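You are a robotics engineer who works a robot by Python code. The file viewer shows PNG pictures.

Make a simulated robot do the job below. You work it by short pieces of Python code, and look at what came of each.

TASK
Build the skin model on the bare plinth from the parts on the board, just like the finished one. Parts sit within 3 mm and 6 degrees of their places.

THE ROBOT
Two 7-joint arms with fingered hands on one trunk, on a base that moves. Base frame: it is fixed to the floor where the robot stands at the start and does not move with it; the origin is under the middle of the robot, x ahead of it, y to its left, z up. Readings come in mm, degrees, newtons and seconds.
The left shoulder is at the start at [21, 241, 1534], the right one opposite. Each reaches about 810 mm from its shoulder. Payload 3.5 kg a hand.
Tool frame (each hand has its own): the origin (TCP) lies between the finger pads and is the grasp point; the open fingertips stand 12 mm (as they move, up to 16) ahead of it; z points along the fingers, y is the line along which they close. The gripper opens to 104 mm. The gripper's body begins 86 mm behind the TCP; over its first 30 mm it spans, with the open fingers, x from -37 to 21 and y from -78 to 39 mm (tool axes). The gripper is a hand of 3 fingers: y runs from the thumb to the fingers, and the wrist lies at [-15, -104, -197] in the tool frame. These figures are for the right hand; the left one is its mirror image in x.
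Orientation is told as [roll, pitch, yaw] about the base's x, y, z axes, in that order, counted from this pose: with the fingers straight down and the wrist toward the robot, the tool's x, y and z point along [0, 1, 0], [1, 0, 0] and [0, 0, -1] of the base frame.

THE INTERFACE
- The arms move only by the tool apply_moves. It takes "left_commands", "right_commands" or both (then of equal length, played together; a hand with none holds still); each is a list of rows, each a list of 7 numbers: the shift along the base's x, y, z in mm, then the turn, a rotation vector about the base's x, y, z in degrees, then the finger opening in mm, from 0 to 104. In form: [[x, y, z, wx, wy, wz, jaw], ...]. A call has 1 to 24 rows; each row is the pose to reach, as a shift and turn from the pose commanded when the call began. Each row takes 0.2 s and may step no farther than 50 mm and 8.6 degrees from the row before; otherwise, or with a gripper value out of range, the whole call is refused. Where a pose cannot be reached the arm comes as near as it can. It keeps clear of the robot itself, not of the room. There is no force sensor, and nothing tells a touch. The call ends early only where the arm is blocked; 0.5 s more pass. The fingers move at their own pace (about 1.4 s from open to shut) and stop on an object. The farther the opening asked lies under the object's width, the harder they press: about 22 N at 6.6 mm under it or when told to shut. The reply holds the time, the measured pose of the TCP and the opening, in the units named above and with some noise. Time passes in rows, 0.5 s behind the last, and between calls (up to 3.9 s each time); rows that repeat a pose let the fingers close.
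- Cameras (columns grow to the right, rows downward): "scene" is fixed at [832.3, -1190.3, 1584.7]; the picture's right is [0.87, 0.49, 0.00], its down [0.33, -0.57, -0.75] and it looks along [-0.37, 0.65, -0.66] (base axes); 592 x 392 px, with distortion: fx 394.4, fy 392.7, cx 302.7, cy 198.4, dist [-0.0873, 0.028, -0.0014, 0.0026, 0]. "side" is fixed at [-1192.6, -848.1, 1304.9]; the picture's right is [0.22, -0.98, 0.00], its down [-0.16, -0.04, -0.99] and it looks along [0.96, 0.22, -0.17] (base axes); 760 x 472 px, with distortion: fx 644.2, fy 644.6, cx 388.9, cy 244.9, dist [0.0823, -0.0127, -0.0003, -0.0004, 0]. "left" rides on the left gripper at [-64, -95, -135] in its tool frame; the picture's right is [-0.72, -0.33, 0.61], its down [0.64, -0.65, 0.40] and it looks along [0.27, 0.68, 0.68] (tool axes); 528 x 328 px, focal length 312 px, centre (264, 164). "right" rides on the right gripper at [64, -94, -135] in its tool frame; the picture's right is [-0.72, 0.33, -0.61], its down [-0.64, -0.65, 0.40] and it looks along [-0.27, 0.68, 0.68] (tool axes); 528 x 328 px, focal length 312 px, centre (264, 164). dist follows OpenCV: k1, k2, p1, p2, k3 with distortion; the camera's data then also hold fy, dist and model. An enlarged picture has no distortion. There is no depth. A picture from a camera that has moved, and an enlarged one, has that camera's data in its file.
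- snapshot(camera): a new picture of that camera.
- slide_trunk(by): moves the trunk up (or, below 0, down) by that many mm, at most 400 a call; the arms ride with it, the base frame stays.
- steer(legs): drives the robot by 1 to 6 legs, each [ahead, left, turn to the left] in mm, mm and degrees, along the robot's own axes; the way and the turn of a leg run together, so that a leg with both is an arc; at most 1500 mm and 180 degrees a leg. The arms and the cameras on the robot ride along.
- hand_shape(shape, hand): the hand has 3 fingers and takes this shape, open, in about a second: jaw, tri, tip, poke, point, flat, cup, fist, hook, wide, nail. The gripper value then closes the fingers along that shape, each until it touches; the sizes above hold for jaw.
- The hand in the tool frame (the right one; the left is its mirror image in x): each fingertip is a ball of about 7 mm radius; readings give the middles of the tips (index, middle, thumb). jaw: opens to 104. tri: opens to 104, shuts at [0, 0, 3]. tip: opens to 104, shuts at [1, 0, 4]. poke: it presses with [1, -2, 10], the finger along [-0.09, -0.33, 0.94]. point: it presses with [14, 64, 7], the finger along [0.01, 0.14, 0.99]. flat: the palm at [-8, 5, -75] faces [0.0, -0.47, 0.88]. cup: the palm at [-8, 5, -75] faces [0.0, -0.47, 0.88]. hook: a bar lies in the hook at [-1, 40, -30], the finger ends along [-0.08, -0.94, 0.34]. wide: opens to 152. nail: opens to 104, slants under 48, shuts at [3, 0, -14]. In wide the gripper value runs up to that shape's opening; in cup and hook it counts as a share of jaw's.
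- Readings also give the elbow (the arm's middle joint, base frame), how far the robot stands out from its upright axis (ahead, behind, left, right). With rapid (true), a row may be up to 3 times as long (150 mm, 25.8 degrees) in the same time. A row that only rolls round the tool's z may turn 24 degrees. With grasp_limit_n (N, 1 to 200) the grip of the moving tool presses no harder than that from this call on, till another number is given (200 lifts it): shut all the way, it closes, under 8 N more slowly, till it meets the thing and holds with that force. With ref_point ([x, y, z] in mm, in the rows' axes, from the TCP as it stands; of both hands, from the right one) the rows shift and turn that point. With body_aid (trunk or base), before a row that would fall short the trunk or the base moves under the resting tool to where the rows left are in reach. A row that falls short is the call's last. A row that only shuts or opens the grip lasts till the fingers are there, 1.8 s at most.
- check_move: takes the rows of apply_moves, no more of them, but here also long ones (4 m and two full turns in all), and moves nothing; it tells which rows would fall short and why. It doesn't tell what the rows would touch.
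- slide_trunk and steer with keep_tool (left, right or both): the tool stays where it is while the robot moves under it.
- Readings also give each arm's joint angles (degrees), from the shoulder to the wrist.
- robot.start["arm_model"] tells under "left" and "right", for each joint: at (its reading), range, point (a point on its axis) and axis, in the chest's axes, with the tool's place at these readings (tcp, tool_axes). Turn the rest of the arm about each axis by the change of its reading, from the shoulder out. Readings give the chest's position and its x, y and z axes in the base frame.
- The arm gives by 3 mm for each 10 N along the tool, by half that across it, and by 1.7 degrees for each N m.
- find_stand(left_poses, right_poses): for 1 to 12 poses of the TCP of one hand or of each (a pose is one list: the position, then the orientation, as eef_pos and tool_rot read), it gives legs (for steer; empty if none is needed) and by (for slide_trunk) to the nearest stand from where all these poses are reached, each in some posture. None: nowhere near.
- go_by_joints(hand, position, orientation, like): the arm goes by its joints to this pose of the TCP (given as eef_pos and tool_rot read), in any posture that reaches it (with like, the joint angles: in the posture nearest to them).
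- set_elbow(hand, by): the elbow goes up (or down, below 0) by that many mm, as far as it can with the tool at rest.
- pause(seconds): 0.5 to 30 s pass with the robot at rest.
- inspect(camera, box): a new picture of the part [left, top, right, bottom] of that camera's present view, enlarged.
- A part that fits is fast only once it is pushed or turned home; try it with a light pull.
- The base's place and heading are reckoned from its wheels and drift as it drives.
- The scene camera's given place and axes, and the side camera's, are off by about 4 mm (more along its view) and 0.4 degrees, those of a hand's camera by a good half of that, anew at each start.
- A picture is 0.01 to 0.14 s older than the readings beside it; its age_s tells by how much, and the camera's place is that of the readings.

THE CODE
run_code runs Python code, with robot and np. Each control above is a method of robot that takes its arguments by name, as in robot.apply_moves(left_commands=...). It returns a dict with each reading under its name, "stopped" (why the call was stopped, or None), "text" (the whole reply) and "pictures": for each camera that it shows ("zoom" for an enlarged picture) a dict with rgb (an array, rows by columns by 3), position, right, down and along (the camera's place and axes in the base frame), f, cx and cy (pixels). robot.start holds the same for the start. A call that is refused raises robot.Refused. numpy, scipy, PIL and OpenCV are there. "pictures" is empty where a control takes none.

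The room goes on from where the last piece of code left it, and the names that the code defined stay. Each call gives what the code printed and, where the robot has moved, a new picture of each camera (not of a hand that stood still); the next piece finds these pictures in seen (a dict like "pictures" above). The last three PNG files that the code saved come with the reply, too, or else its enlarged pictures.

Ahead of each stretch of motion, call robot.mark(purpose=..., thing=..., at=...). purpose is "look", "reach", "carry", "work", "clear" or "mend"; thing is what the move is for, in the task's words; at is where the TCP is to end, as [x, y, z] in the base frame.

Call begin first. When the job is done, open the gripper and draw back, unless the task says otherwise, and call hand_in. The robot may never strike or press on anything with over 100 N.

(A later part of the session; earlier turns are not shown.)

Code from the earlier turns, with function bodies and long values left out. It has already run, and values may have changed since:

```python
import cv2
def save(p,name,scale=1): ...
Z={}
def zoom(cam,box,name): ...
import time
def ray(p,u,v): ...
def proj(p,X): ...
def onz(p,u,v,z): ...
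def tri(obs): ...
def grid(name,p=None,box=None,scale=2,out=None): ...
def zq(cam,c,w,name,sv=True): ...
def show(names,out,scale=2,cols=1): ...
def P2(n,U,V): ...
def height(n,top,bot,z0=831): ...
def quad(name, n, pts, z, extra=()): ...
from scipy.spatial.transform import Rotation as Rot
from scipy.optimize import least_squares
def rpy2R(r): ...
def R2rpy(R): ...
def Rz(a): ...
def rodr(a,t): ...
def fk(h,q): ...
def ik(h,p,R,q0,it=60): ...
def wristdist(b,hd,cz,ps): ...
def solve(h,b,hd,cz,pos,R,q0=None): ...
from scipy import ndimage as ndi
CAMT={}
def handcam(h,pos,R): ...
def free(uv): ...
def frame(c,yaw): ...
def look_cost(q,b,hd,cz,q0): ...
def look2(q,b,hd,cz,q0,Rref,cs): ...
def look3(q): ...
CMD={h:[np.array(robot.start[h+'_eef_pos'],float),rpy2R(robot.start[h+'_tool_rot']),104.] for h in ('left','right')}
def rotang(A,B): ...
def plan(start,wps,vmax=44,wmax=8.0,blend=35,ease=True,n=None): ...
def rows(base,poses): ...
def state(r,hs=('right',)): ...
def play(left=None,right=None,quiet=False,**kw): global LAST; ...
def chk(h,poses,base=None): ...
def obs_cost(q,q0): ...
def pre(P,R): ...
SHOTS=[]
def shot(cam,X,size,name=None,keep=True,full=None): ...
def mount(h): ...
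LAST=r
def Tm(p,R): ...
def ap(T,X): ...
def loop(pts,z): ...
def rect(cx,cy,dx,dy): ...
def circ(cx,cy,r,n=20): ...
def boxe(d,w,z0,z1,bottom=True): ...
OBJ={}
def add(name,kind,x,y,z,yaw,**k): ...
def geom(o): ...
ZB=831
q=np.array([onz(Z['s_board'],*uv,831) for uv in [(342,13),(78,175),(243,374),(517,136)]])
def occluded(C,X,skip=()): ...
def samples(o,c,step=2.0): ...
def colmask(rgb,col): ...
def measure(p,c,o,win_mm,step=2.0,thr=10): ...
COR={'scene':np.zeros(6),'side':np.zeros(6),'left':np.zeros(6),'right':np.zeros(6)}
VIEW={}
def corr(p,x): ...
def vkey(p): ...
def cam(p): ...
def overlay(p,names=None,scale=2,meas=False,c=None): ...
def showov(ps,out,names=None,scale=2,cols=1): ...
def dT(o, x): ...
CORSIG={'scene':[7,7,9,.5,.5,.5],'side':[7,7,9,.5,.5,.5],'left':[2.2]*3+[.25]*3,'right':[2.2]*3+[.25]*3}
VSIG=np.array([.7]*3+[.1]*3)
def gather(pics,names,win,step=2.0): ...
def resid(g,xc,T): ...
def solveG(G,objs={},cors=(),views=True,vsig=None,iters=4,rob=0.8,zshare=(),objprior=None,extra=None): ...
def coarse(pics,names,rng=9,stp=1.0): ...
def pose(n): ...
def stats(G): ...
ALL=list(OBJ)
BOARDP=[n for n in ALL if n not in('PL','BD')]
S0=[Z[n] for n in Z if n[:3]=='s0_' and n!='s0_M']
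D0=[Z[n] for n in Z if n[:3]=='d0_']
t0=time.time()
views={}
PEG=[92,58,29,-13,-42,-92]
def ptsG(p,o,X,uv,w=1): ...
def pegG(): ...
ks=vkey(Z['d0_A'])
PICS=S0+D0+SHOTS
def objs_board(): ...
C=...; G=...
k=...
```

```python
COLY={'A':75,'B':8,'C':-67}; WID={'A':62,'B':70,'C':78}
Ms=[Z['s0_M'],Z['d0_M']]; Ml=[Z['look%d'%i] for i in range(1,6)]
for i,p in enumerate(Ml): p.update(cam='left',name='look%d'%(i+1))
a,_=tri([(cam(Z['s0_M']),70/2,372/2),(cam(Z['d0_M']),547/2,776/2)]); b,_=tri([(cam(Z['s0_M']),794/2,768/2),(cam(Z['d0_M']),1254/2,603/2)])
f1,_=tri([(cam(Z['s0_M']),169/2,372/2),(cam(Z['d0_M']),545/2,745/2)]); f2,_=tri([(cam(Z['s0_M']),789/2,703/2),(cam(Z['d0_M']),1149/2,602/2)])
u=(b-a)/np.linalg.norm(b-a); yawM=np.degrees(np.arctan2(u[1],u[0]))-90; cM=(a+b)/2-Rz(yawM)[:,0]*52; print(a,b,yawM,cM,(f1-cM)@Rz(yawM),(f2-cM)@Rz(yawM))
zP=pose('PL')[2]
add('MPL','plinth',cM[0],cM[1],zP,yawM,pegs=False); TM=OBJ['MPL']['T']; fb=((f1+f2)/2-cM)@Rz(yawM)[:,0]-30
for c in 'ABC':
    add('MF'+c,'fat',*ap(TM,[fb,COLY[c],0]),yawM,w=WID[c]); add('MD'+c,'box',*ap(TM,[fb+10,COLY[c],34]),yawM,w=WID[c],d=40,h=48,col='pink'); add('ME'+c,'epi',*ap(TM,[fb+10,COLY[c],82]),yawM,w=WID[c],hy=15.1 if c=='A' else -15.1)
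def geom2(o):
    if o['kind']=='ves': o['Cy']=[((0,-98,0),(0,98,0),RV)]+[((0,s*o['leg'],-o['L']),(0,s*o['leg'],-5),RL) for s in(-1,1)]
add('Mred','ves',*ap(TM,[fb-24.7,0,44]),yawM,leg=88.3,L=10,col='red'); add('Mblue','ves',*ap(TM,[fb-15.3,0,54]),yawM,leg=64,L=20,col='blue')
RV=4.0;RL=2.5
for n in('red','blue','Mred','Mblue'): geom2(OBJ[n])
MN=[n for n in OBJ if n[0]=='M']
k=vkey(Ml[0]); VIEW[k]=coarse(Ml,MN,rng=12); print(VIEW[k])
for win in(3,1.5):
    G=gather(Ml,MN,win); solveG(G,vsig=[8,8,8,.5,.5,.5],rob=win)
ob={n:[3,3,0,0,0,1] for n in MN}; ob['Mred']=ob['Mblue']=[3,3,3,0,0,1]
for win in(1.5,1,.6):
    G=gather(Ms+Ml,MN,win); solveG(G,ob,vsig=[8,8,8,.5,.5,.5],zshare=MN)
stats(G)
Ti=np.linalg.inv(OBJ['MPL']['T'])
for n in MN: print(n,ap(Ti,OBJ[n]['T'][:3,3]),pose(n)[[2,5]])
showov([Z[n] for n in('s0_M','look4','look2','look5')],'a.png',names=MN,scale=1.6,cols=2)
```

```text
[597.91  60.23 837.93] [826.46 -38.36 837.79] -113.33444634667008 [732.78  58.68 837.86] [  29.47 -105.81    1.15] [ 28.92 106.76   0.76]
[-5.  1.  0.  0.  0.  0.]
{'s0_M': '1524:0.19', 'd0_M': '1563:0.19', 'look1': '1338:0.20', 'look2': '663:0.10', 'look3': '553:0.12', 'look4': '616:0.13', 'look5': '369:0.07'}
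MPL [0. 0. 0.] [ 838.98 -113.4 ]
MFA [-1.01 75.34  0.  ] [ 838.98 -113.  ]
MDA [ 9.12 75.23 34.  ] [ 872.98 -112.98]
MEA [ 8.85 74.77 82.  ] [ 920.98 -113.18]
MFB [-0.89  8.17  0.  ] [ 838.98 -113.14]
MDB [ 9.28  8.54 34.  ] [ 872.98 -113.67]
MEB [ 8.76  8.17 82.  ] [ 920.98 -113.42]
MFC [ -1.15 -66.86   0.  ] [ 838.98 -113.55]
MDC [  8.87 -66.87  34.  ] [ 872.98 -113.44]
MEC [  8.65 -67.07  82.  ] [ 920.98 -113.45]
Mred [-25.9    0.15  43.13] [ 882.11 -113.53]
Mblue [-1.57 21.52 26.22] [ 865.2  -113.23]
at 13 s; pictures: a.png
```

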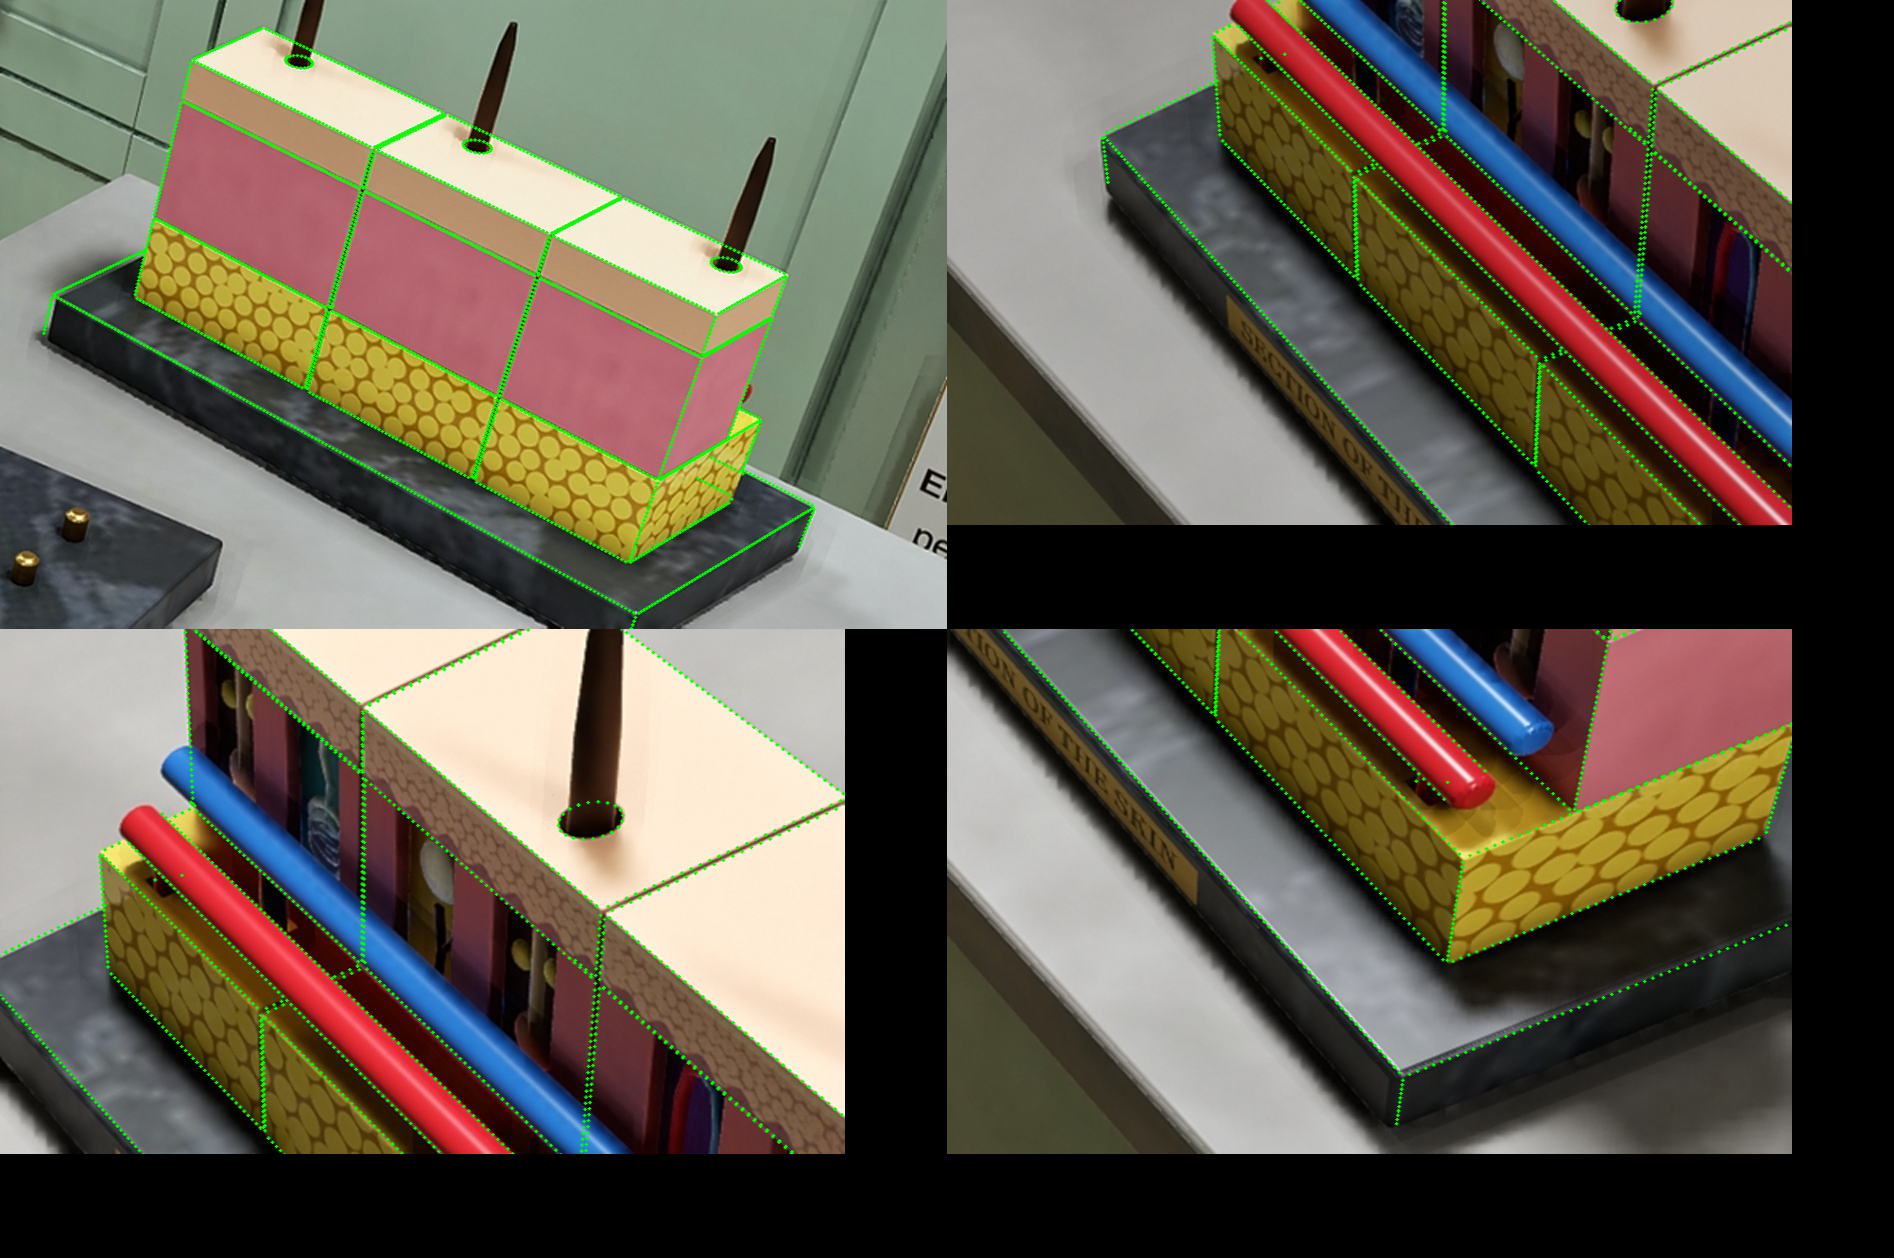

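```python
for n in MN: OBJ[n]['fixed']=True
OBJ['Mblue']['T']=OBJ['MPL']['T']@Tm([-16.3,0,53],np.eye(3))
def dimfit(names,pics,fun,x0,win=1.0,sel=None,free=(0,1,5)):
    G=gather(pics,names,win,step=1.0)
    if sel:
        for g in G:
            m=sel(g['X'],OBJ[g['o']])
            for k in('X','n','q','sc','w'): g[k]=g[k][m]
        G=[g for g in G if len(g['X'])]
    cs=[cam(g['p']) for g in G]; nf=len(free)
    def f(x):
        Ts={}
        for i,n in enumerate(names):
            d=np.zeros(6); d[list(free)]=x[len(x0)+i*nf:len(x0)+(i+1)*nf]; Ts[n]=dT(OBJ[n],d)
        return np.concatenate([((proj(c,ap(Ts[g['o']],fun(g['X'],x[:len(x0)],OBJ[g['o']])))-g['q'])*g['n']).sum(1)*g['w'] for g,c in zip(G,cs)]+[x[len(x0):]*0.05])
    r=least_squares(f,np.r_[x0,np.zeros(nf*len(names))],loss='cauchy',f_scale=0.6,diff_step=None)
    return r.x[:len(x0)],r.x[len(x0):].reshape(len(names),-1)
INS=['purple','br1','yellow','br2','br3','teal']
def f_ins(X,x,o):
    Y=X.copy(); h=np.hypot(X[:,0],X[:,1])<4.5
    Y[~h]*=[x[0]/13.6,x[1]/22,1]; Y[h]*=[x[2]/8,x[2]/8,1]; Y[h,0]+=x[3]; return Y
print('ins',*dimfit(INS,PICS,f_ins,[13.6,22,8,0],free=(0,1,2,5)))
def f_derm(X,x,o):
    Y=X.copy(); a=np.abs(np.abs(X[:,1])-15.1); s=np.sign(np.abs(X[:,1])-15.1)*np.sign(X[:,1]); top=X[:,2]>47.9
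    Y[top&(np.abs(X[:,0]+2)<.01),0]=x[0]; Y[top&(np.abs(X[:,0]+17.2)<.01),0]=x[1]
    m=top&(np.abs(a-11.6)<.01); Y[m,1]=np.sign(X[m,1])*x[3]+s[m]*x[2]/2
    m=np.abs(np.abs(X[:,0])-20)<.01; Y[m,0]*=x[4]/40
    m=np.abs(np.abs(X[:,1])-o['w']/2)<.01; Y[m,1]+=np.sign(X[m,1])*x[5]/2
    Y[:,2]*=x[6]/48
    return Y
print('derm',*dimfit(['DA','DB','DC'],PICS,f_derm,[-2,-17.2,23.2,15.1,40,0,48]))
def f_fat(X,x,o):
    Y=X.copy()
    for i,(hx,hy) in enumerate(o.get('holes',[])):
        m=(np.abs(X[:,0]-hx)<3.5)&(np.abs(X[:,1]-hy)<3.5)&(X[:,2]>33); j=3+(0 if o['name']=='FA' else 4)+2*i
        Y[m,0]=x[j]+(X[m,0]-hx)*x[11]/6.8; Y[m,1]=x[j+1]+(X[m,1]-hy)*x[12]/6.8
    m=np.abs(np.abs(X[:,0])-30)<.01; Y[m,0]*=x[0]/60
    m=np.abs(np.abs(X[:,1])-o['w']/2)<.01; Y[m,1]+=np.sign(X[m,1])*x[1]/2
    Y[:,2]*=x[2]/34
    return Y
print('fat',*dimfit(['FA','FB','FC'],PICS,f_fat,[60,0,34,-15.3,-11,-24.7,13.3,-15.3,3,-24.7,-21.3,6.8,6.8]))
def f_epi(X,x,o):
    Y=X.copy(); m=np.hypot(X[:,0]+9.6,X[:,1]-o['hy'])<4.8
    Y[m,0]=x[0]+(X[m,0]+9.6)*x[2]/9.4; Y[m,1]=np.sign(o['hy'])*x[1]+(X[m,1]-o['hy'])*x[2]/9.4
    Y[~m]*=[x[3]/40,1+x[4]/o['w'],1]; Y[:,2]*=x[5]/16
    return Y
print('epi',*dimfit(['EA','EB','EC'],PICS,f_epi,[-9.6,15.1,9.4,40,0,16]))
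print('hair',*dimfit(['h1','h2','h3'],PICS,lambda X,x,o:X*[x[0]/7,x[0]/7,1],[7.],free=(0,1,3,4)))
def f_ves(X,x,o):
    Y=X.copy(); rod=np.abs(np.hypot(X[:,0],X[:,2])-RV)<.01
    Y[rod]*=[x[0]/2/RV,1,x[0]/2/RV]; s=np.sign(X[~rod,1])
    Y[~rod,0]*=x[1]/2/RL; Y[~rod,1]=s*x[2]+(X[~rod,1]-s*o['leg'])*x[1]/2/RL; return Y
for n in('red','blue'): print(n,*dimfit([n],PICS,f_ves,[8,5,OBJ[n]['leg']],free=(0,1,2,5),win=1.3))
def f_pl(X,x,o):
    Y=X.copy(); pg=X[:,2]>0.5; py=np.array(PEG)[np.abs(X[:,1][:,None]-np.array(PEG)).argmin(1)]
    Y[pg,0]=x[0]+(X[pg,0]-11.3)*x[1]/8; Y[pg,1]=py[pg]+x[4]+(X[pg,1]-py[pg])*x[1]/8
    Y[~pg]*=[x[2]/104,x[3]/251,1]; return Y
print('PL',*dimfit(['PL'],PICS,f_pl,[11.3,8,104,251,0],free=(0,1,2,5)))
```

```text
ins [13.58 21.36  8.35 -0.02] [[ 0.04  0.21 -0.04 -0.84]
 [ 0.07  0.09 -0.07 -1.43]
 [ 0.08  0.03  0.09 -1.46]
 [ 0.05 -0.12 -0.01 -1.21]
 [ 0.04 -0.03  0.03 -1.48]
 [-0.05  0.11 -0.03 -1.29]]
derm [ -1.94 -17.14  23.33  15.07  39.96   0.    48.03] [[ 0.    0.01 -0.  ]
 [ 0.   -0.01  0.02]
 [ 0.01 -0.01  0.  ]]
fat [ 60.04   0.05  33.98 -15.46 -10.8  -24.73  13.25 -15.31   2.84 -24.64 -21.22   5.57   6.87] [[-0.    0.01  0.03]
 [-0.    0.01 -0.01]
 [-0.02  0.01 -0.01]]
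epi [-9.45 15.04  9.19 40.09  0.17 15.9 ] [[ 0.02  0.1   0.05]
 [-0.    0.02 -0.01]
 [-0.    0.01 -0.06]]
hair [6.76] [[ 0.03 -0.08  0.1   0.04]
 [-0.01 -0.01  0.02 -0.01]
 [-0.51  0.54 -0.76 -0.72]]
red [ 7.79  5.03 88.43] [[0.77 0.02 0.09 0.1 ]]
blue [ 7.85  4.94 64.29] [[ 0.54 -0.19  0.05  0.02]]
PL [ 11.36   7.77 103.33 250.37  -0.08] [[-0.03  0.21  0.06 -0.02]]
at 13 s; pictures: none, as the robot has not moved
```

```python
_geom0=geom
def geom(o):
    _geom0(o); k=o['kind']; w=o.get('w')
    if k=='fat':
        E=boxe(60,w,0,34)
        for hx,hy in o.get('holes',[]): E+=loop(rect(hx,hy,5.6,6.9),34)
        o['E']=np.array(E,float)
    if k=='epi': o['E']=np.array(boxe(40,w,0,16)+loop(circ(-9.5,o['hy'],4.6),16),float)
    if k=='ins':
        E=boxe(13.6,21.4,-o.get('L',43),0,o.get('bottom',False))
        if o['col']=='brown': E+=loop(circ(0,0,4.17),0)
        o['E']=np.array(E,float)
    if k=='hair': o['Cy']=[((0,0,-o.get('L',58)),(0,0,-26),3.4)]
    if k=='ves': geom2(o)
    if k=='plinth':
        o['E']=np.array(boxe(103.3,250.4,-18,0,False),float)
        if o.get('pegs',True): o['Cy']=[((11.35,y,1),(11.35,y,7.5),3.9) for y in PEG]
RV=3.92
OBJ['FA']['holes']=[(-15.35,-10.8),(-24.7,13.25)]; OBJ['FC']['holes']=[(-15.35,2.8),(-24.7,-21.25)]; OBJ['red']['leg']=88.3; OBJ['blue']['leg']=64.25
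for o in OBJ.values(): geom(o)
def bundle(wins=(1,.7)):
    for win in wins:
        G=gather(PICS,ALL,win)+pegG(); C=solveG(G,objs_board(),cors=list(COR),zshare=BOARDP+['BD'],iters=3)
    return G,C
G,C=bundle(); print(pose('FA'),pose('PL'))
for h in('left','right'): CMD[h]=[np.array(LAST[h+'_eef_pos'],float),rpy2R(np.round(LAST[h+'_tool_rot'],1)),104.]
CMD['right'][1]=rpy2R([0,0,-30])
def gpose(n,off,dyaw=0,tilt=0):
    T=OBJ[n]['T']; return [ap(T,off),Rz(pose(n)[5]+dyaw)@rpy2R([0,tilt,0])]
g=gpose('FA',[0,0,30],90); g[1]=rpy2R([0,0,pose('FA')[5]-270]); print(g[0],R2rpy(g[1]))
up=lambda g,dz,j:[g[0]+[0,0,dz],g[1],j]
pl=plan(CMD['right'],[up(g,45,84)])
PLT=OBJ['PL']['T']; tgt=ap(PLT,[-1,75,30]); yP=pose('PL')[5]
test=plan(CMD['right'],[up(g,45,84),up(g,0,84),up(g,60,60),[(g[0]+tgt)/2+[0,0,70],rpy2R([0,0,-13]),60],[tgt+[0,0,40],rpy2R([0,0,yP+90]),60],[tgt,rpy2R([0,0,yP+90]),60]])
r=chk('right',test)
if 'every row is in reach' in r['text']:
    robot.mark(purpose='reach',thing='narrow fat block',at=g[0].tolist())
    r=play(right=pl); print(r['right_fingertips'],mount('right'))
```

```text
[ 723.88 -515.08  832.62    0.      0.    166.05] [ 618.35 -175.85  838.33    0.      0.    -12.39]
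[ 723.88 -515.08  862.62] [   0.      0.   -103.95]
every row is in reach
right fingertips at the last pose, as now bent (base frame): [[639.0, -45.0, 863.0], [656.0, -47.0, 862.0], [620.0, -160.0, 864.0]]
right pos [723.2, -515.7, 905.4] rpy [0.0, 0.0, -104.0] grip 84.0 q [29.3, 12.2, 31.6, 82.7, -43.2, -111.6, 84.6] | off [-0.68 -0.62 -2.22] t 15.1
[[5.2, 49.2, 3.9], [-11.1, 48.3, 3.8], [-0.2, -49.9, 3.4]] (array([  62.78,  -95.01, -135.6 ]), array([ 0.06, -0.01, -0.1 ]))
at 15 s; pictures: scene, right, side
```

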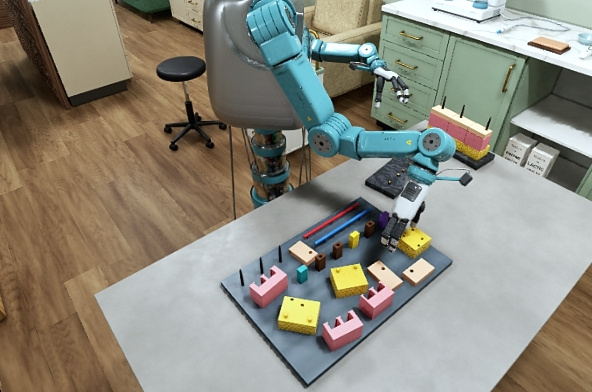

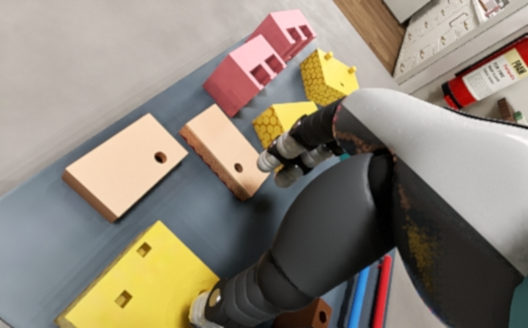

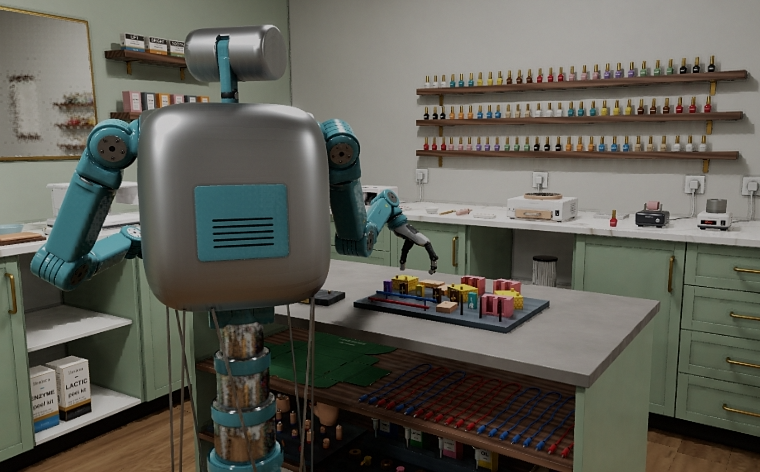

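```python
def tcp_cam(p,h='right',corrected=True):
    """TCP pose implied by a hand picture: as reported, or with the view's own fitted correction"""
    c=corr(p,VIEW.get(vkey(p),np.zeros(6)) if corrected else np.zeros(6)); A=np.array([c['right'],c['down'],c['along']]).T
    R=A@CAMT[h][1].T; U,_,Vt=np.linalg.svd(R); R=U@Vt
    return Tm(c['position']-R@CAMT[h][0],R)
new=[shot('right',[730,-520,865],130,'c12'),shot('right',[760,-575,848],170,'c13'),shot('right',[715,-735,865],200,'c14')]
for p in new: p['skip']=['FB','FC','DC','EA','red','blue','h1','h2','h3']+INS
G=gather(new,ALL,2.5); solveG(G,vsig=[3,3,3,.3,.3,.3],rob=2); print(VIEW[vkey(new[0])])
PICS+=new; G,C=bundle(); 
for k in COR: print(k,COR[k],C['c',k])
for k in VIEW: print(k[0],VIEW[k])
print(pose('FA'),pose('PL'))
T=tcp_cam(new[0]); print('tcp',T[:3,3],R2rpy(T[:3,:3]),'cmd',CMD['right'][0])
def tips_overlay(p,T,scale=2):
    im=overlay(p,[],scale) if False else cv2.resize(np.asarray(p['rgb']).astype(np.uint8),None,fx=scale,fy=scale,interpolation=cv2.INTER_CUBIC); c=cam(p)
    for t in LAST['right_fingertips']:
        X=ap(T,t); u=proj(c,X); r_=7*c['f']/((X-c['position'])@c['along'])
        cv2.circle(im,tuple(int(v) for v in u*scale*8-4),int(r_*scale*8),(0,255,0),1,cv2.LINE_AA,3)
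    return im
a=shot('scene',T[:3,3],150,keep=False); b=shot('side',T[:3,3],150,keep=False)
show([tips_overlay(a,T,1.5),tips_overlay(b,T,1.25),overlay(new[0],ALL,1.6),overlay(new[1],ALL,1.6)],'a.png',1,2)
```

```text
[-1.63 -0.72 -0.39 -0.19  0.21 -0.18]
scene [ 1.93  2.82 -2.21 -0.01  0.1   0.06] [1.44 1.24 1.13 0.01 0.08 0.07]
side [ 3.89 -1.58 -0.89 -0.03  0.25  0.23] [3.34 1.51 0.75 0.01 0.1  0.02]
left [-1.88  0.33 -1.55  0.07 -0.12 -0.05] [1.24 1.37 1.18 0.08 0.11 0.08]
right [ 0.64  0.88  1.52 -0.22  0.18 -0.06] [1.07 0.89 1.14 0.08 0.07 0.09]
right [0.02 0.03 0.51 0.03 0.02 0.04]
left [-0.24 -0.19 -0.08  0.07 -0.03  0.05]
right [ 0.09  0.   -0.37 -0.08  0.08 -0.02]
left [ 0.05  0.22 -0.08 -0.06  0.01 -0.05]
left [-0.29  2.31  2.8   0.09 -0.13 -0.36]
right [-0.04  0.06  0.01  0.01 -0.08 -0.04]
[ 723.55 -515.12  832.63    0.      0.    166.04] [ 618.12 -175.86  838.34    0.      0.    -12.41]
tcp [ 722.47 -514.87  905.74] [   0.02    0.11 -103.84] cmd [ 723.88 -515.08  907.62]
at 15 s; pictures: a.png
```

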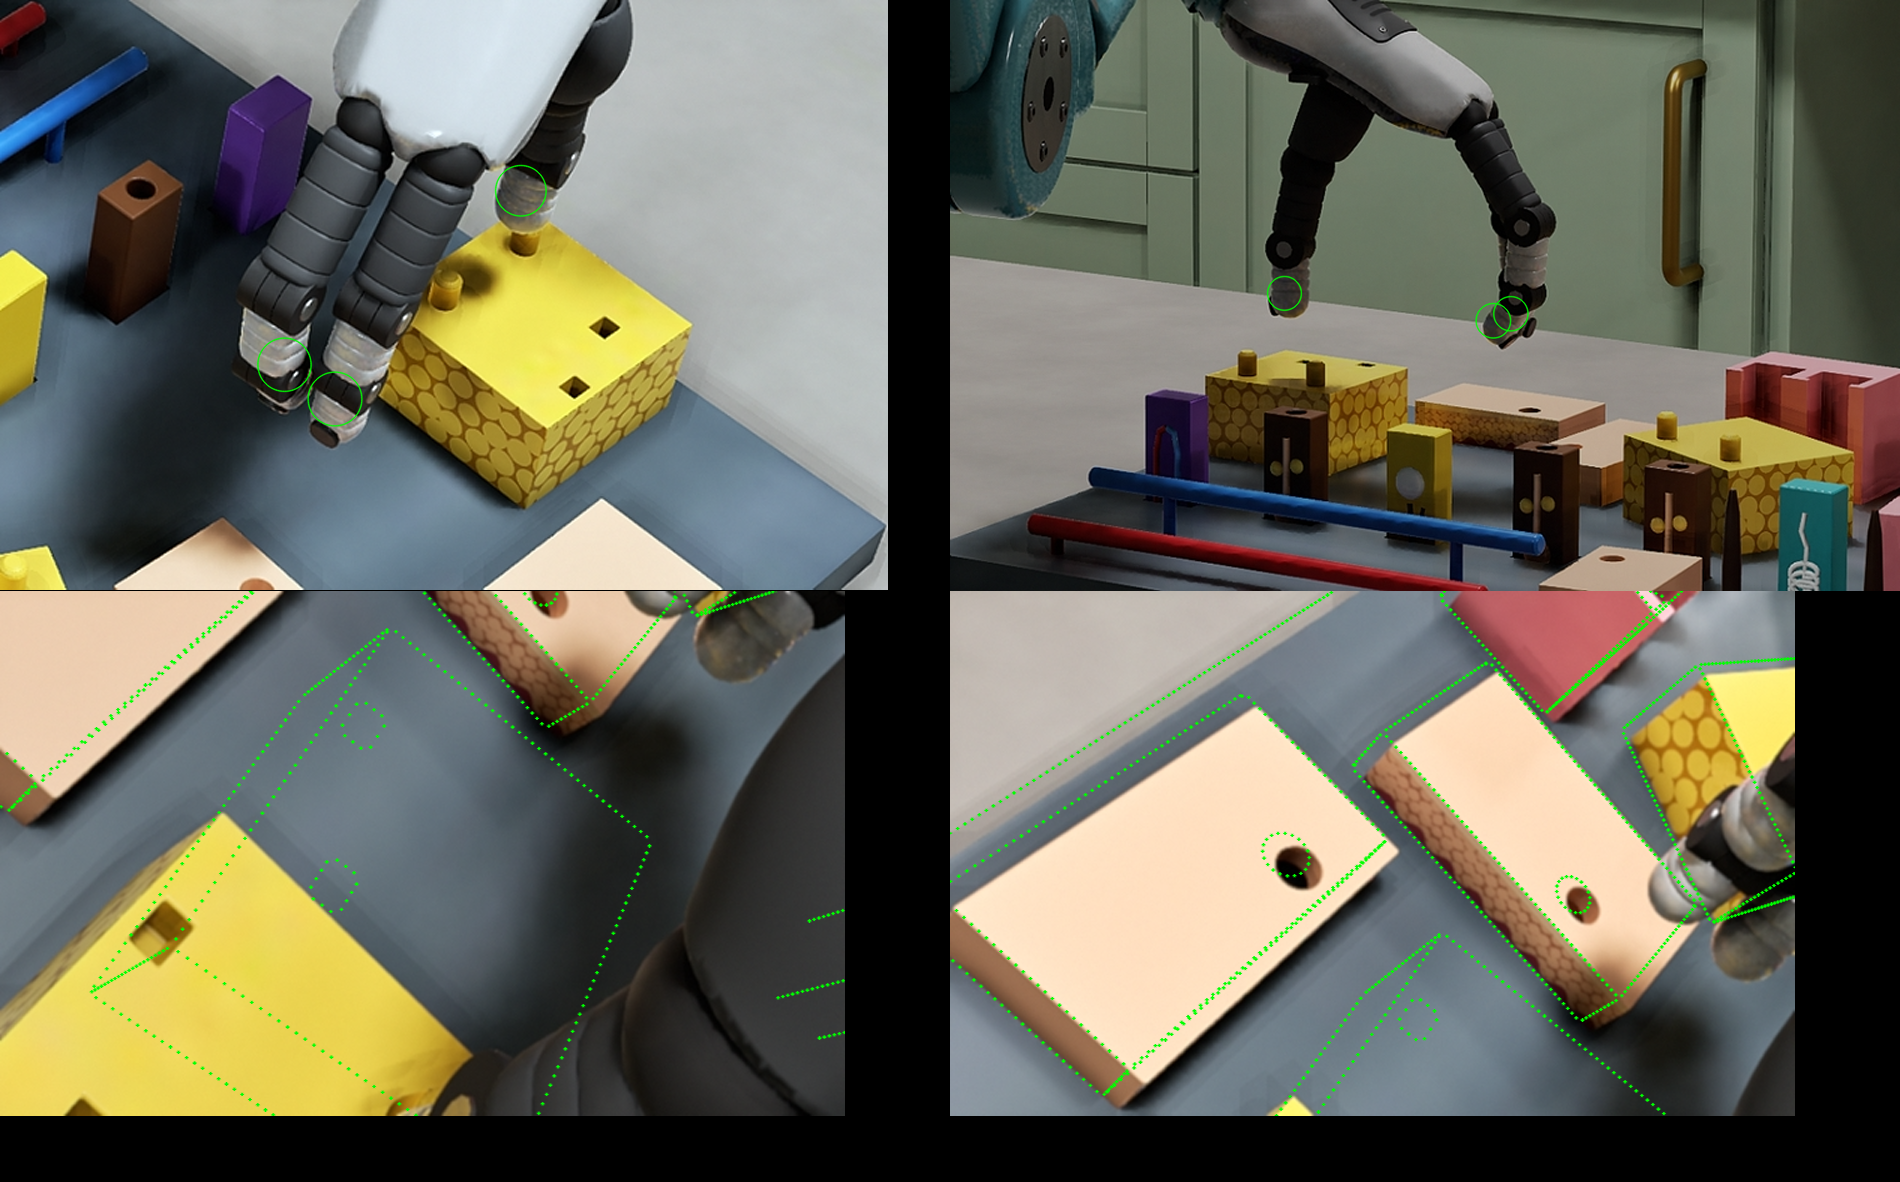

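```python
import copy
ACTIVE=list(OBJ); NOW=list(OBJ)
for p in PICS+Ms+Ml+[Z['d_pl']]: p['objs']=list(NOW)
def occluded(C,X,skip=()):
    occ=np.zeros(len(X),bool)
    for n in ACTIVE:
        o=OBJ[n]
        if o['name'] in skip: continue
        Ti=np.linalg.inv(o['T']); c=ap(Ti,C); d=ap(Ti,X)-c; d=np.where(np.abs(d)<1e-9,1e-9,d)
        bx=list(o['Bx'])
        if o['kind']!='plinth':
            for a,b,r in o['Cy']:
                e=r*.9*(np.array(a)==np.array(b)); bx.append(np.array([np.minimum(a,b)-e,np.maximum(a,b)+e]))
        for lo_,hi_ in bx:
            t1=(lo_+.25-c)/d; t2=(hi_-.25-c)/d
            tn=np.minimum(t1,t2).max(1); tf=np.maximum(t1,t2).min(1)
            occ|=(tn<tf)&(tn<1-0.3/np.linalg.norm(d,axis=1))&(tf>0)
    return occ
def gather(pics,names,win,step=2.0):
    global ACTIVE
    G=[]
    for p in pics:
        c=cam(p); ACTIVE=p.get('objs',NOW)
        for n in names:
            if n not in ACTIVE or n.split('@')[0] in p.get('skip',()): continue
            uv=proj(c,OBJ[n]['T'][:3,3]); z=(OBJ[n]['T'][:3,3]-c['position'])@c['along']; rad={'board':300,'plinth':140,'ves':105}.get(OBJ[n]['kind'],70)
            H,W=p['rgb'].shape[:2]
            if z>rad and (abs(uv[0]-W/2)>W/2+1.6*rad*c['f']/z or abs(uv[1]-H/2)>H/2+1.6*rad*c['f']/z): continue
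            m=measure(p,c,OBJ[n],win,step)
            if m is not None and len(m['X'])>=4: m.update(p=p,o=n); G.append(m)
    ACTIVE=NOW
    return G
_ov0=overlay
def overlay(p,names=None,scale=2):
    global ACTIVE
    ACTIVE=p.get('objs',NOW); nm=[n for n in ACTIVE if names is None or n.split('@')[0] in names]
    im=_ov0(p,nm,scale) if nm else cv2.resize(np.asarray(p['rgb']).astype(np.uint8),None,fx=scale,fy=scale,interpolation=cv2.INTER_CUBIC)
    ACTIVE=NOW; return im
_shot0=shot
def shot(*a,**k):
    k.setdefault('keep',False); p=_shot0(*a,**k); p['objs']=list(NOW); return p
def retire(n,later=()):
    """the part has moved: older pictures keep a frozen copy"""
    k=n+'@%d'%len(OBJ); o=copy.deepcopy(OBJ[n]); o['name']=k; OBJ[k]=o
    for p in Z.values():
        if 'objs' in p and not any(p is q for q in later): p['objs']=[k if x==n else x for x in p['objs']]
    if n in ALL and n in BOARDP: BOARDP[BOARDP.index(n)]=k; ALL.append(k)
    return k
a['objs']=list(NOW); b['objs']=list(NOW)
retire('FA',later=new+[a,b])
zt=pose('FA')[2]+34
Q=np.array([onz(cam(a),u/1.5,v/1.5,zt) for u,v in[(541,428),(691,325),(384,327)]]); print(Q)
ey=(Q[1]-Q[0]); yw=np.degrees(np.arctan2(ey[1],ey[0]))+90; c=Q[0]+Rz(yw)@[30,-31,0]
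OBJ['FA']['T']=Tm([c[0],c[1],zt-34],Rz(yw)); print(pose('FA'))
for win in(2,1): G=gather([a,b],['FA'],win); solveG(G,{'FA':[5,5,0,0,0,5]},rob=win)
print(pose('FA'))
k=vkey(new[0]); VIEW[k]=np.zeros(6); VIEW[k]=coarse(new,['FA','EB','EC','DA','DB'],rng=8); print(VIEW[k])
for win in(2.5,1.5,1): G=gather(new,ALL,win); solveG(G,vsig=[3,3,3,.3,.3,.3],rob=2)
print(VIEW[k]); stats(G)
f=robot.snapshot(camera='scene')['pictures']['scene']; f.update(cam='scene',name='f')
chkp=[shot('scene',X,200) for X in ([740,-560,840],[640,-730,850],[560,-540,840])]
show([overlay(p,None,1.5) for p in [a]+chkp[:2]+new[:2]+[chkp[2]]],'a.png',1,2)
```

```text
[[ 761.73 -513.9   866.63]
 [ 786.57 -456.28  866.63]
 [ 712.26 -499.33  866.63]]
[ 746.45 -473.56  832.63    0.      0.    156.68]
[ 747.41 -473.17  832.63   -0.      0.    157.5 ]
[-3. -3.  0.  0.  0.  0.]
[-2.95 -2.59 -0.65 -0.02  0.06  0.01]
{'c12': '193:0.10', 'c13': '486:0.10', 'c14': '559:0.12'}
at 15 s; pictures: a.png
```

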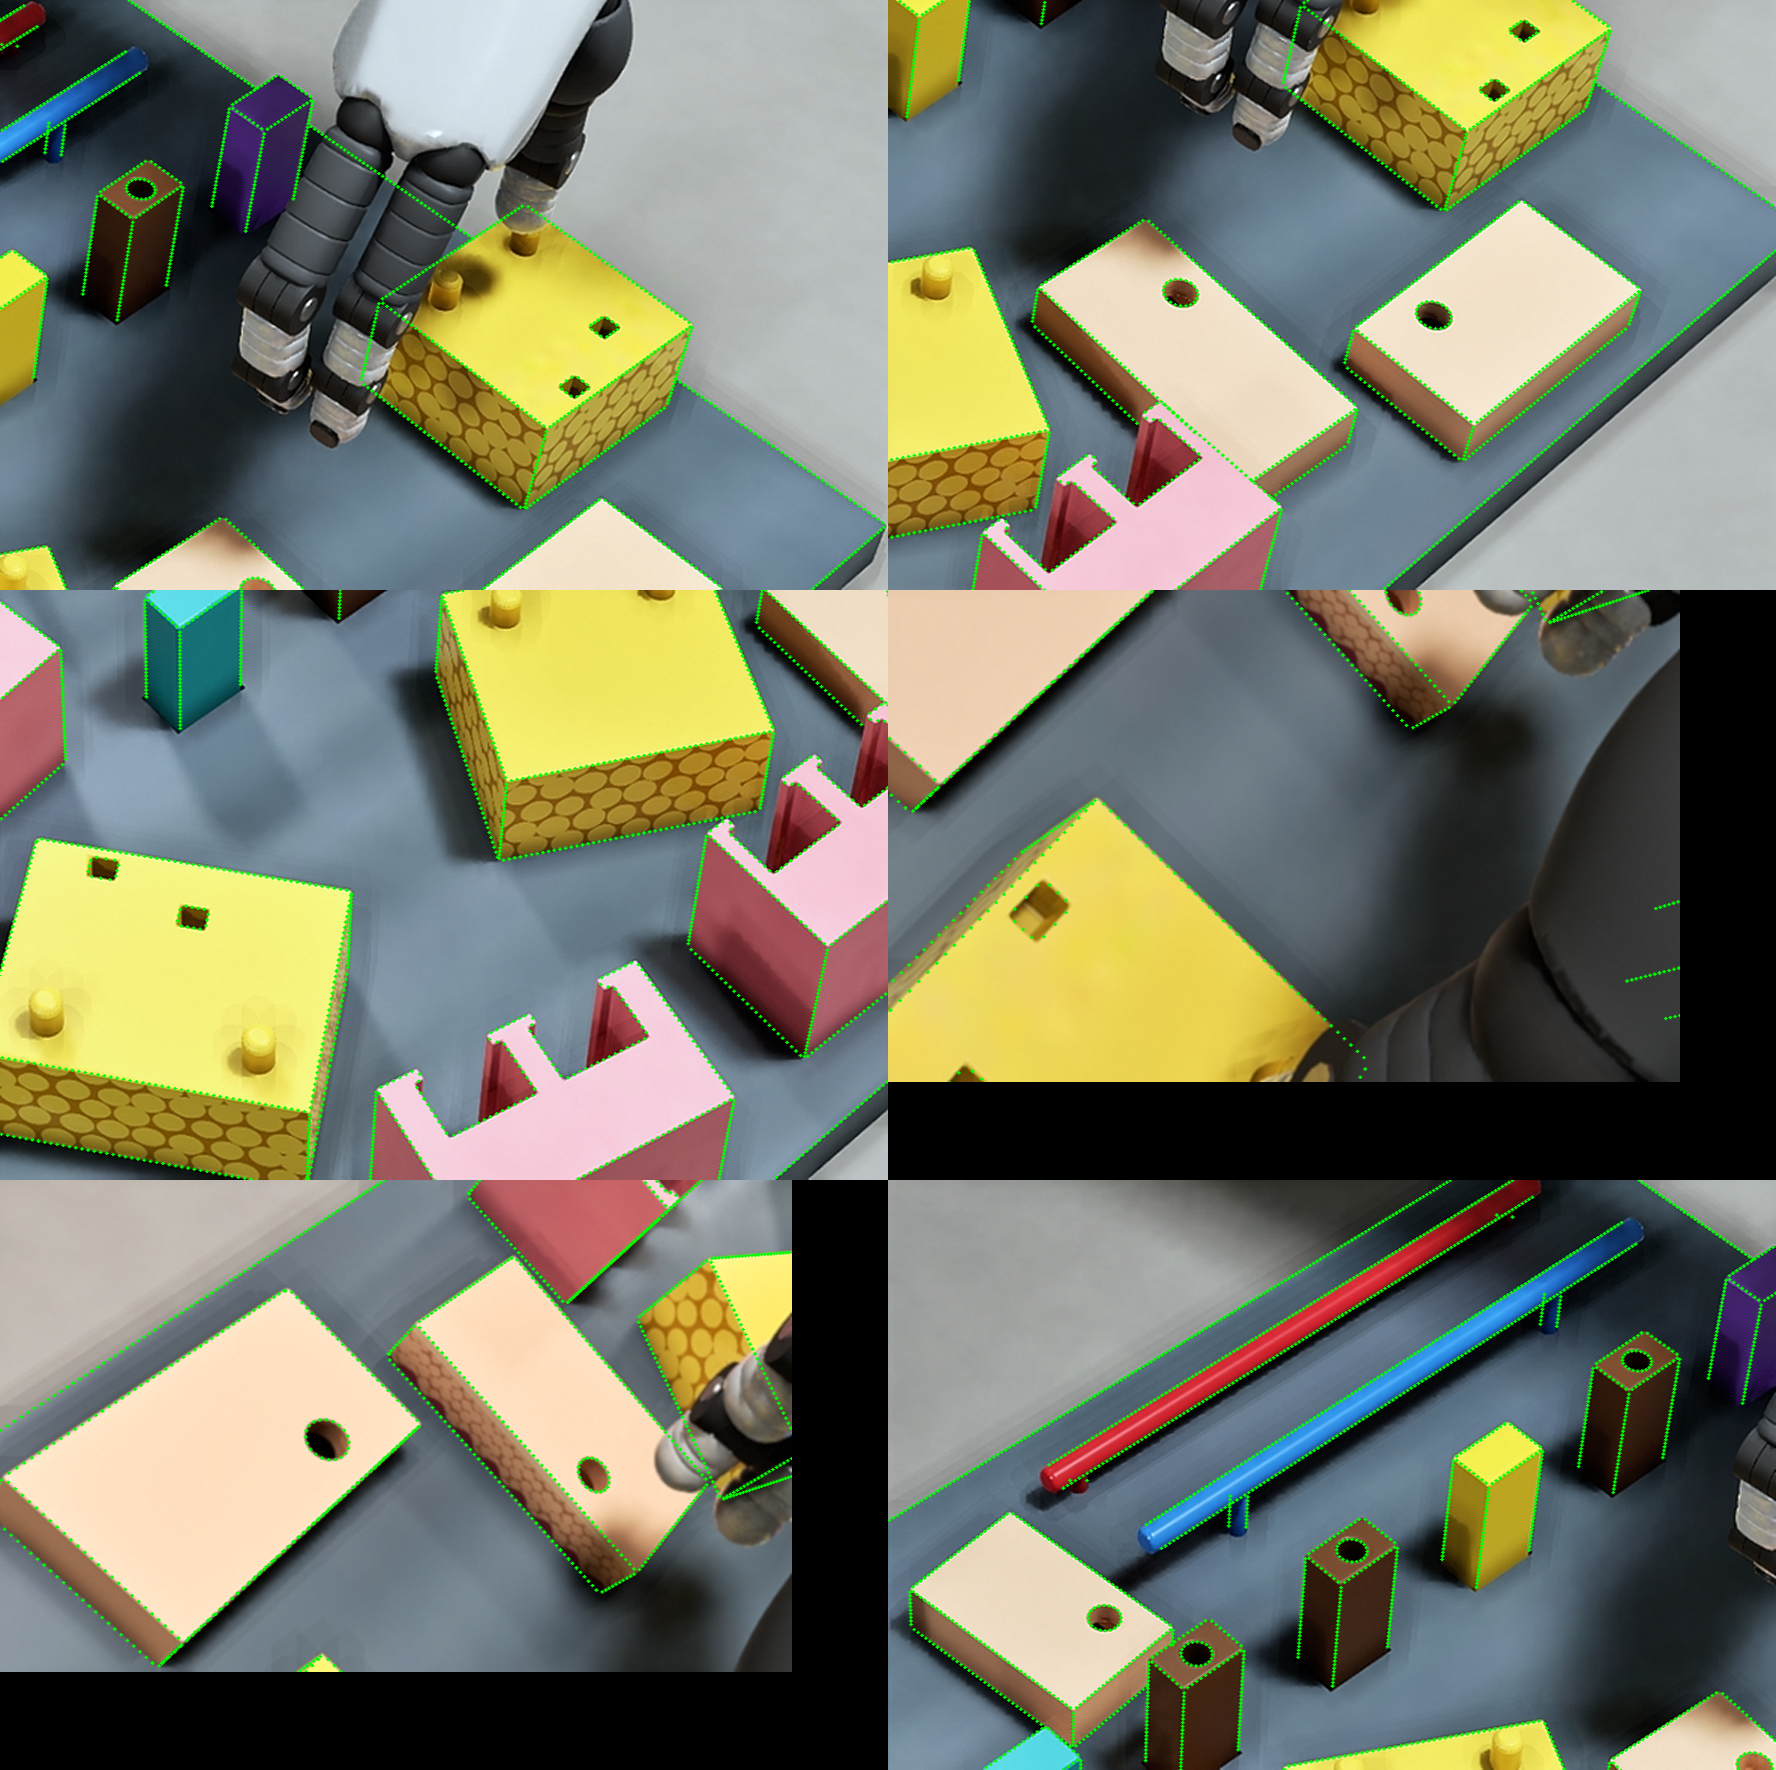

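```python
BOARDP.append('FA'); PICS+=[a,b]
G,C=bundle((1,.7,.7))
for k in COR: print(k,COR[k],C['c',k])
for k in VIEW: print(k[0],VIEW[k])
print(pose('FA'),pose('PL'))
T=tcp_cam(new[0]); print('tcp',T[:3,3],R2rpy(T[:3,:3]),'cmd',CMD['right'][0],'read',LAST['right_eef_pos'])
a2=shot('side',T[:3,3],80); a3=shot('left',T[:3,3]+[0,0,0],200)
show([tips_overlay(a,T,1.5),tips_overlay(a2,T,1.25),tips_overlay(a3,T,1.6),tips_overlay(new[1],T,1.6)],'a.png',1,2)
```

```text
scene [ 2.76  1.06 -0.32 -0.01  0.07  0.03] [1.43 1.23 1.13 0.01 0.08 0.07]
side [ 2.35 -1.43 -1.18 -0.02  0.22  0.23] [3.33 1.5  0.74 0.01 0.1  0.02]
left [-3.21  1.41 -3.24  0.05 -0.14 -0.05] [1.24 1.37 1.18 0.08 0.11 0.08]
right [-1.46  1.05 -0.28 -0.21  0.22 -0.07] [1.06 0.89 1.14 0.08 0.07 0.09]
right [ 0.13  0.13  0.39  0.03 -0.02  0.03]
left [-0.28 -0.12 -0.16  0.07 -0.03  0.04]
right [ 0.27  0.14 -0.48 -0.07  0.04 -0.04]
left [-0.04  0.27 -0.17 -0.06  0.01 -0.05]
left [-0.29  2.31  2.8   0.09 -0.13 -0.36]
right [-0.55 -0.17  0.06  0.    0.02 -0.  ]
[ 746.52 -470.61  832.68   -0.      0.    157.69] [ 617.   -173.38  838.45    0.      0.    -12.37]
tcp [ 722.71 -515.03  905.65] [  -0.02    0.04 -103.9 ] cmd [ 723.88 -515.08  907.62] read [723.2, -515.7, 905.4]
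at 15 s; pictures: a.png
```

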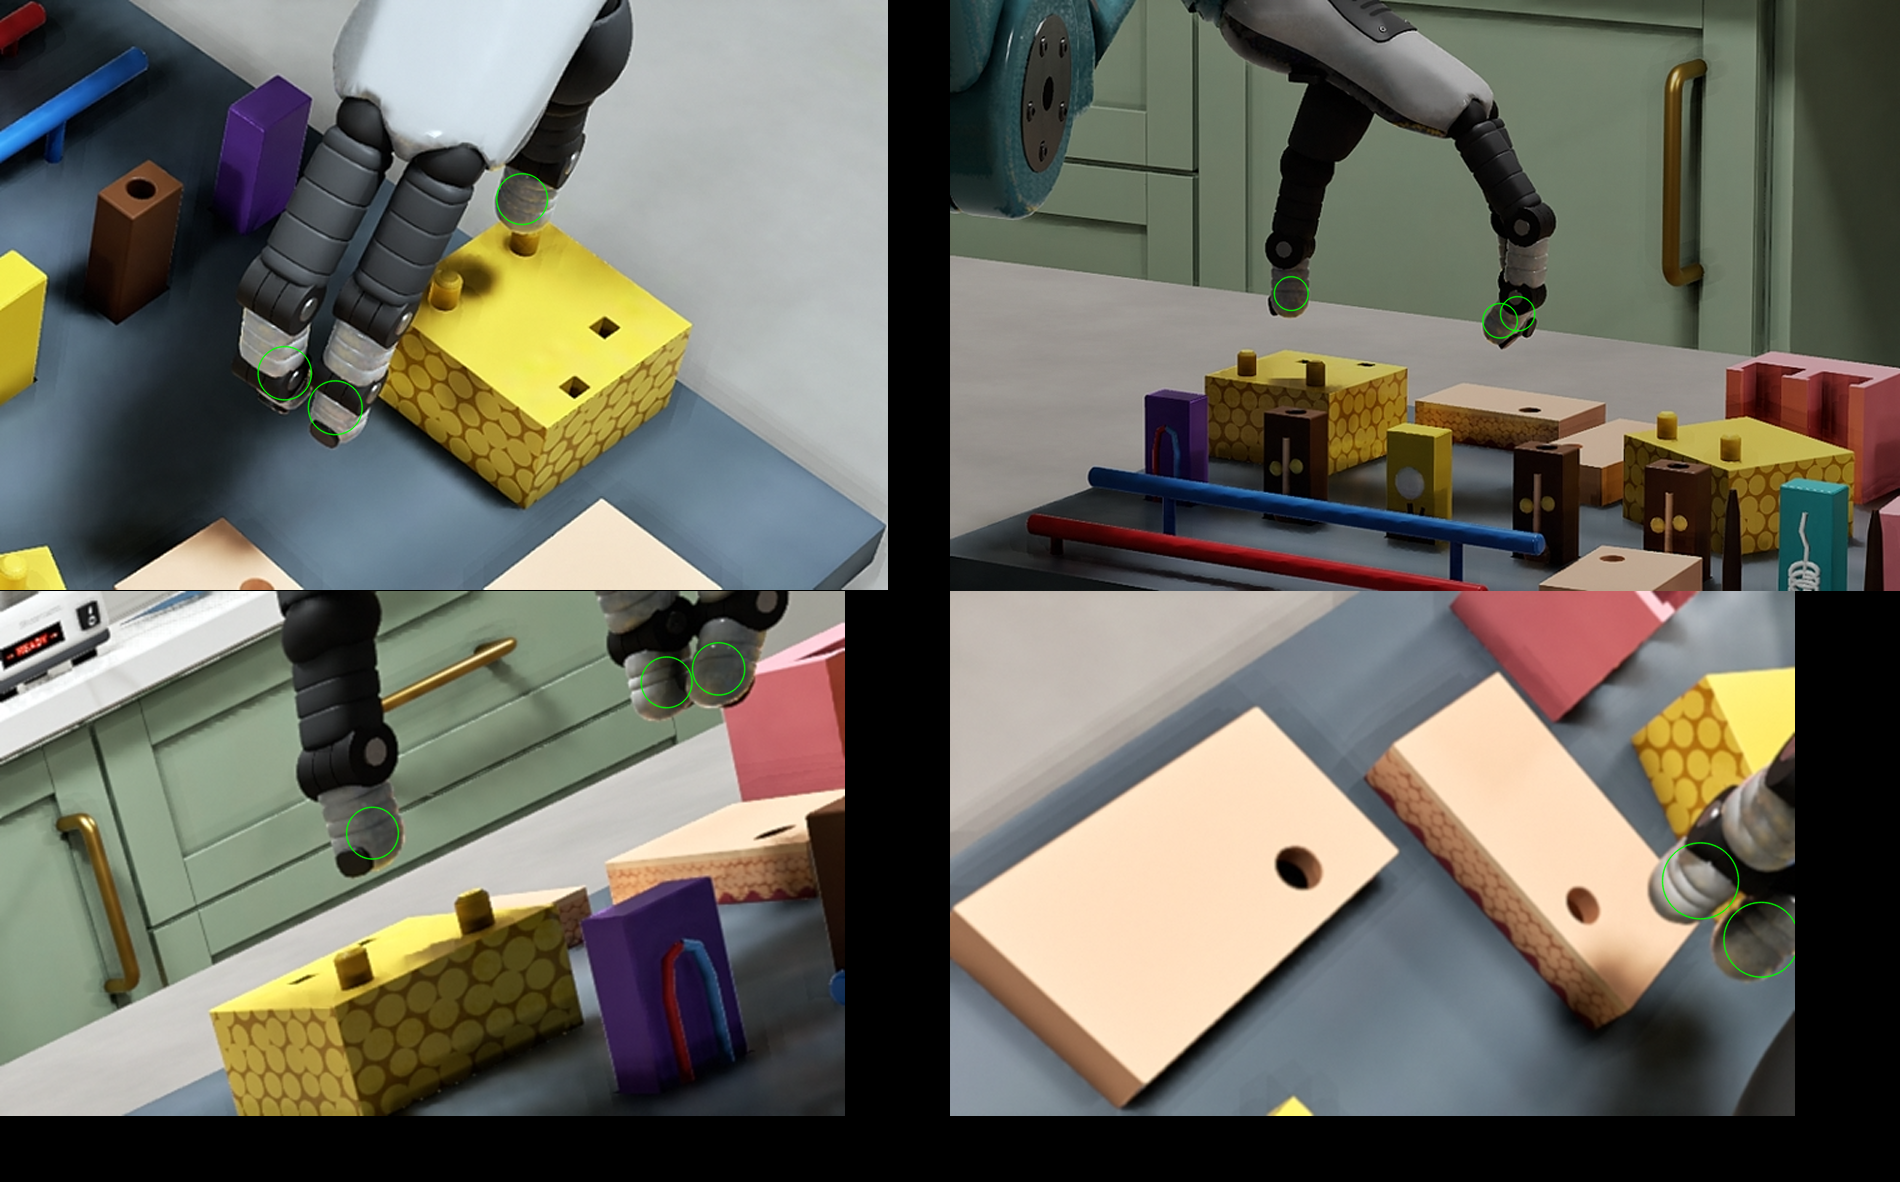

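```python
def sync(T):
    CMD['right'][0]=T[:3,3].copy()
sync(T)
g=[ap(OBJ['FA']['T'],[0,0,29]),rpy2R([0,0,pose('FA')[5]-270])]
pl=plan(CMD['right'],[up(g,38,84),up(g,0,84)],blend=14,vmax=30)
print(np.array([p[0]-g[0] for p in pl]))
PLT=OBJ['PL']['T']; tgt=ap(PLT,[-1,75,29]); yP=pose('PL')[5]
test=pl+plan(pl[-1],[up(g,60,60),[(g[0]+tgt)/2+[0,0,70],rpy2R([0,0,-17]),60],[tgt+[0,0,40],rpy2R([0,0,yP+90]),60],[tgt,rpy2R([0,0,yP+90]),60]])
r=robot.check_move(right_commands=rows(CMD['right'],test[:len(pl)]+test[len(pl)::2])[:24]); print(r['text'])
if 'every row is in reach' in r['text']:
    robot.mark(purpose='reach',thing='narrow fat block',at=g[0].tolist())
    r=play(right=pl); print(mount('right'))
    new=[shot('right',ap(OBJ['FA']['T'],[-10,0,30]),130),shot('right',[760,-575,848],170)]
    s=shot('scene',g[0],150); l=shot('left',g[0],170); d=shot('side',g[0],150)
    G=gather(new,['FA','EB','EC','DA'],2); solveG(G); G=gather(new,['FA','EB','EC','DA'],1); solveG(G)
    T=tcp_cam(new[0]); print(VIEW[vkey(new[0])],T[:3,3]-g[0],R2rpy(T[:3,:3]))
    show([overlay(p,['FA'],1.4) for p in(new[0],l,s)],'a.png',1,2)
```

```text
[[-19.43 -36.25  42.87]
 [ -8.7  -16.23  40.18]
 [ -0.16  -0.3   31.9 ]
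 [  0.    -0.     9.33]
 [  0.     0.     0.  ]]
right hand would fall short: row 19 (row 19: the arm would meet the robot's body; short by 22.0 mm and 224.0 degrees; another posture of the arm reaches the last pose; with body_aid the robot looks for a place from which the rows are in reach)
right fingertips at the last pose, as now bent (base frame): [[637.0, -51.0, 880.0], [654.0, -55.0, 879.0], [622.0, -149.0, 881.0]]
at 15 s; pictures: scene, side
```

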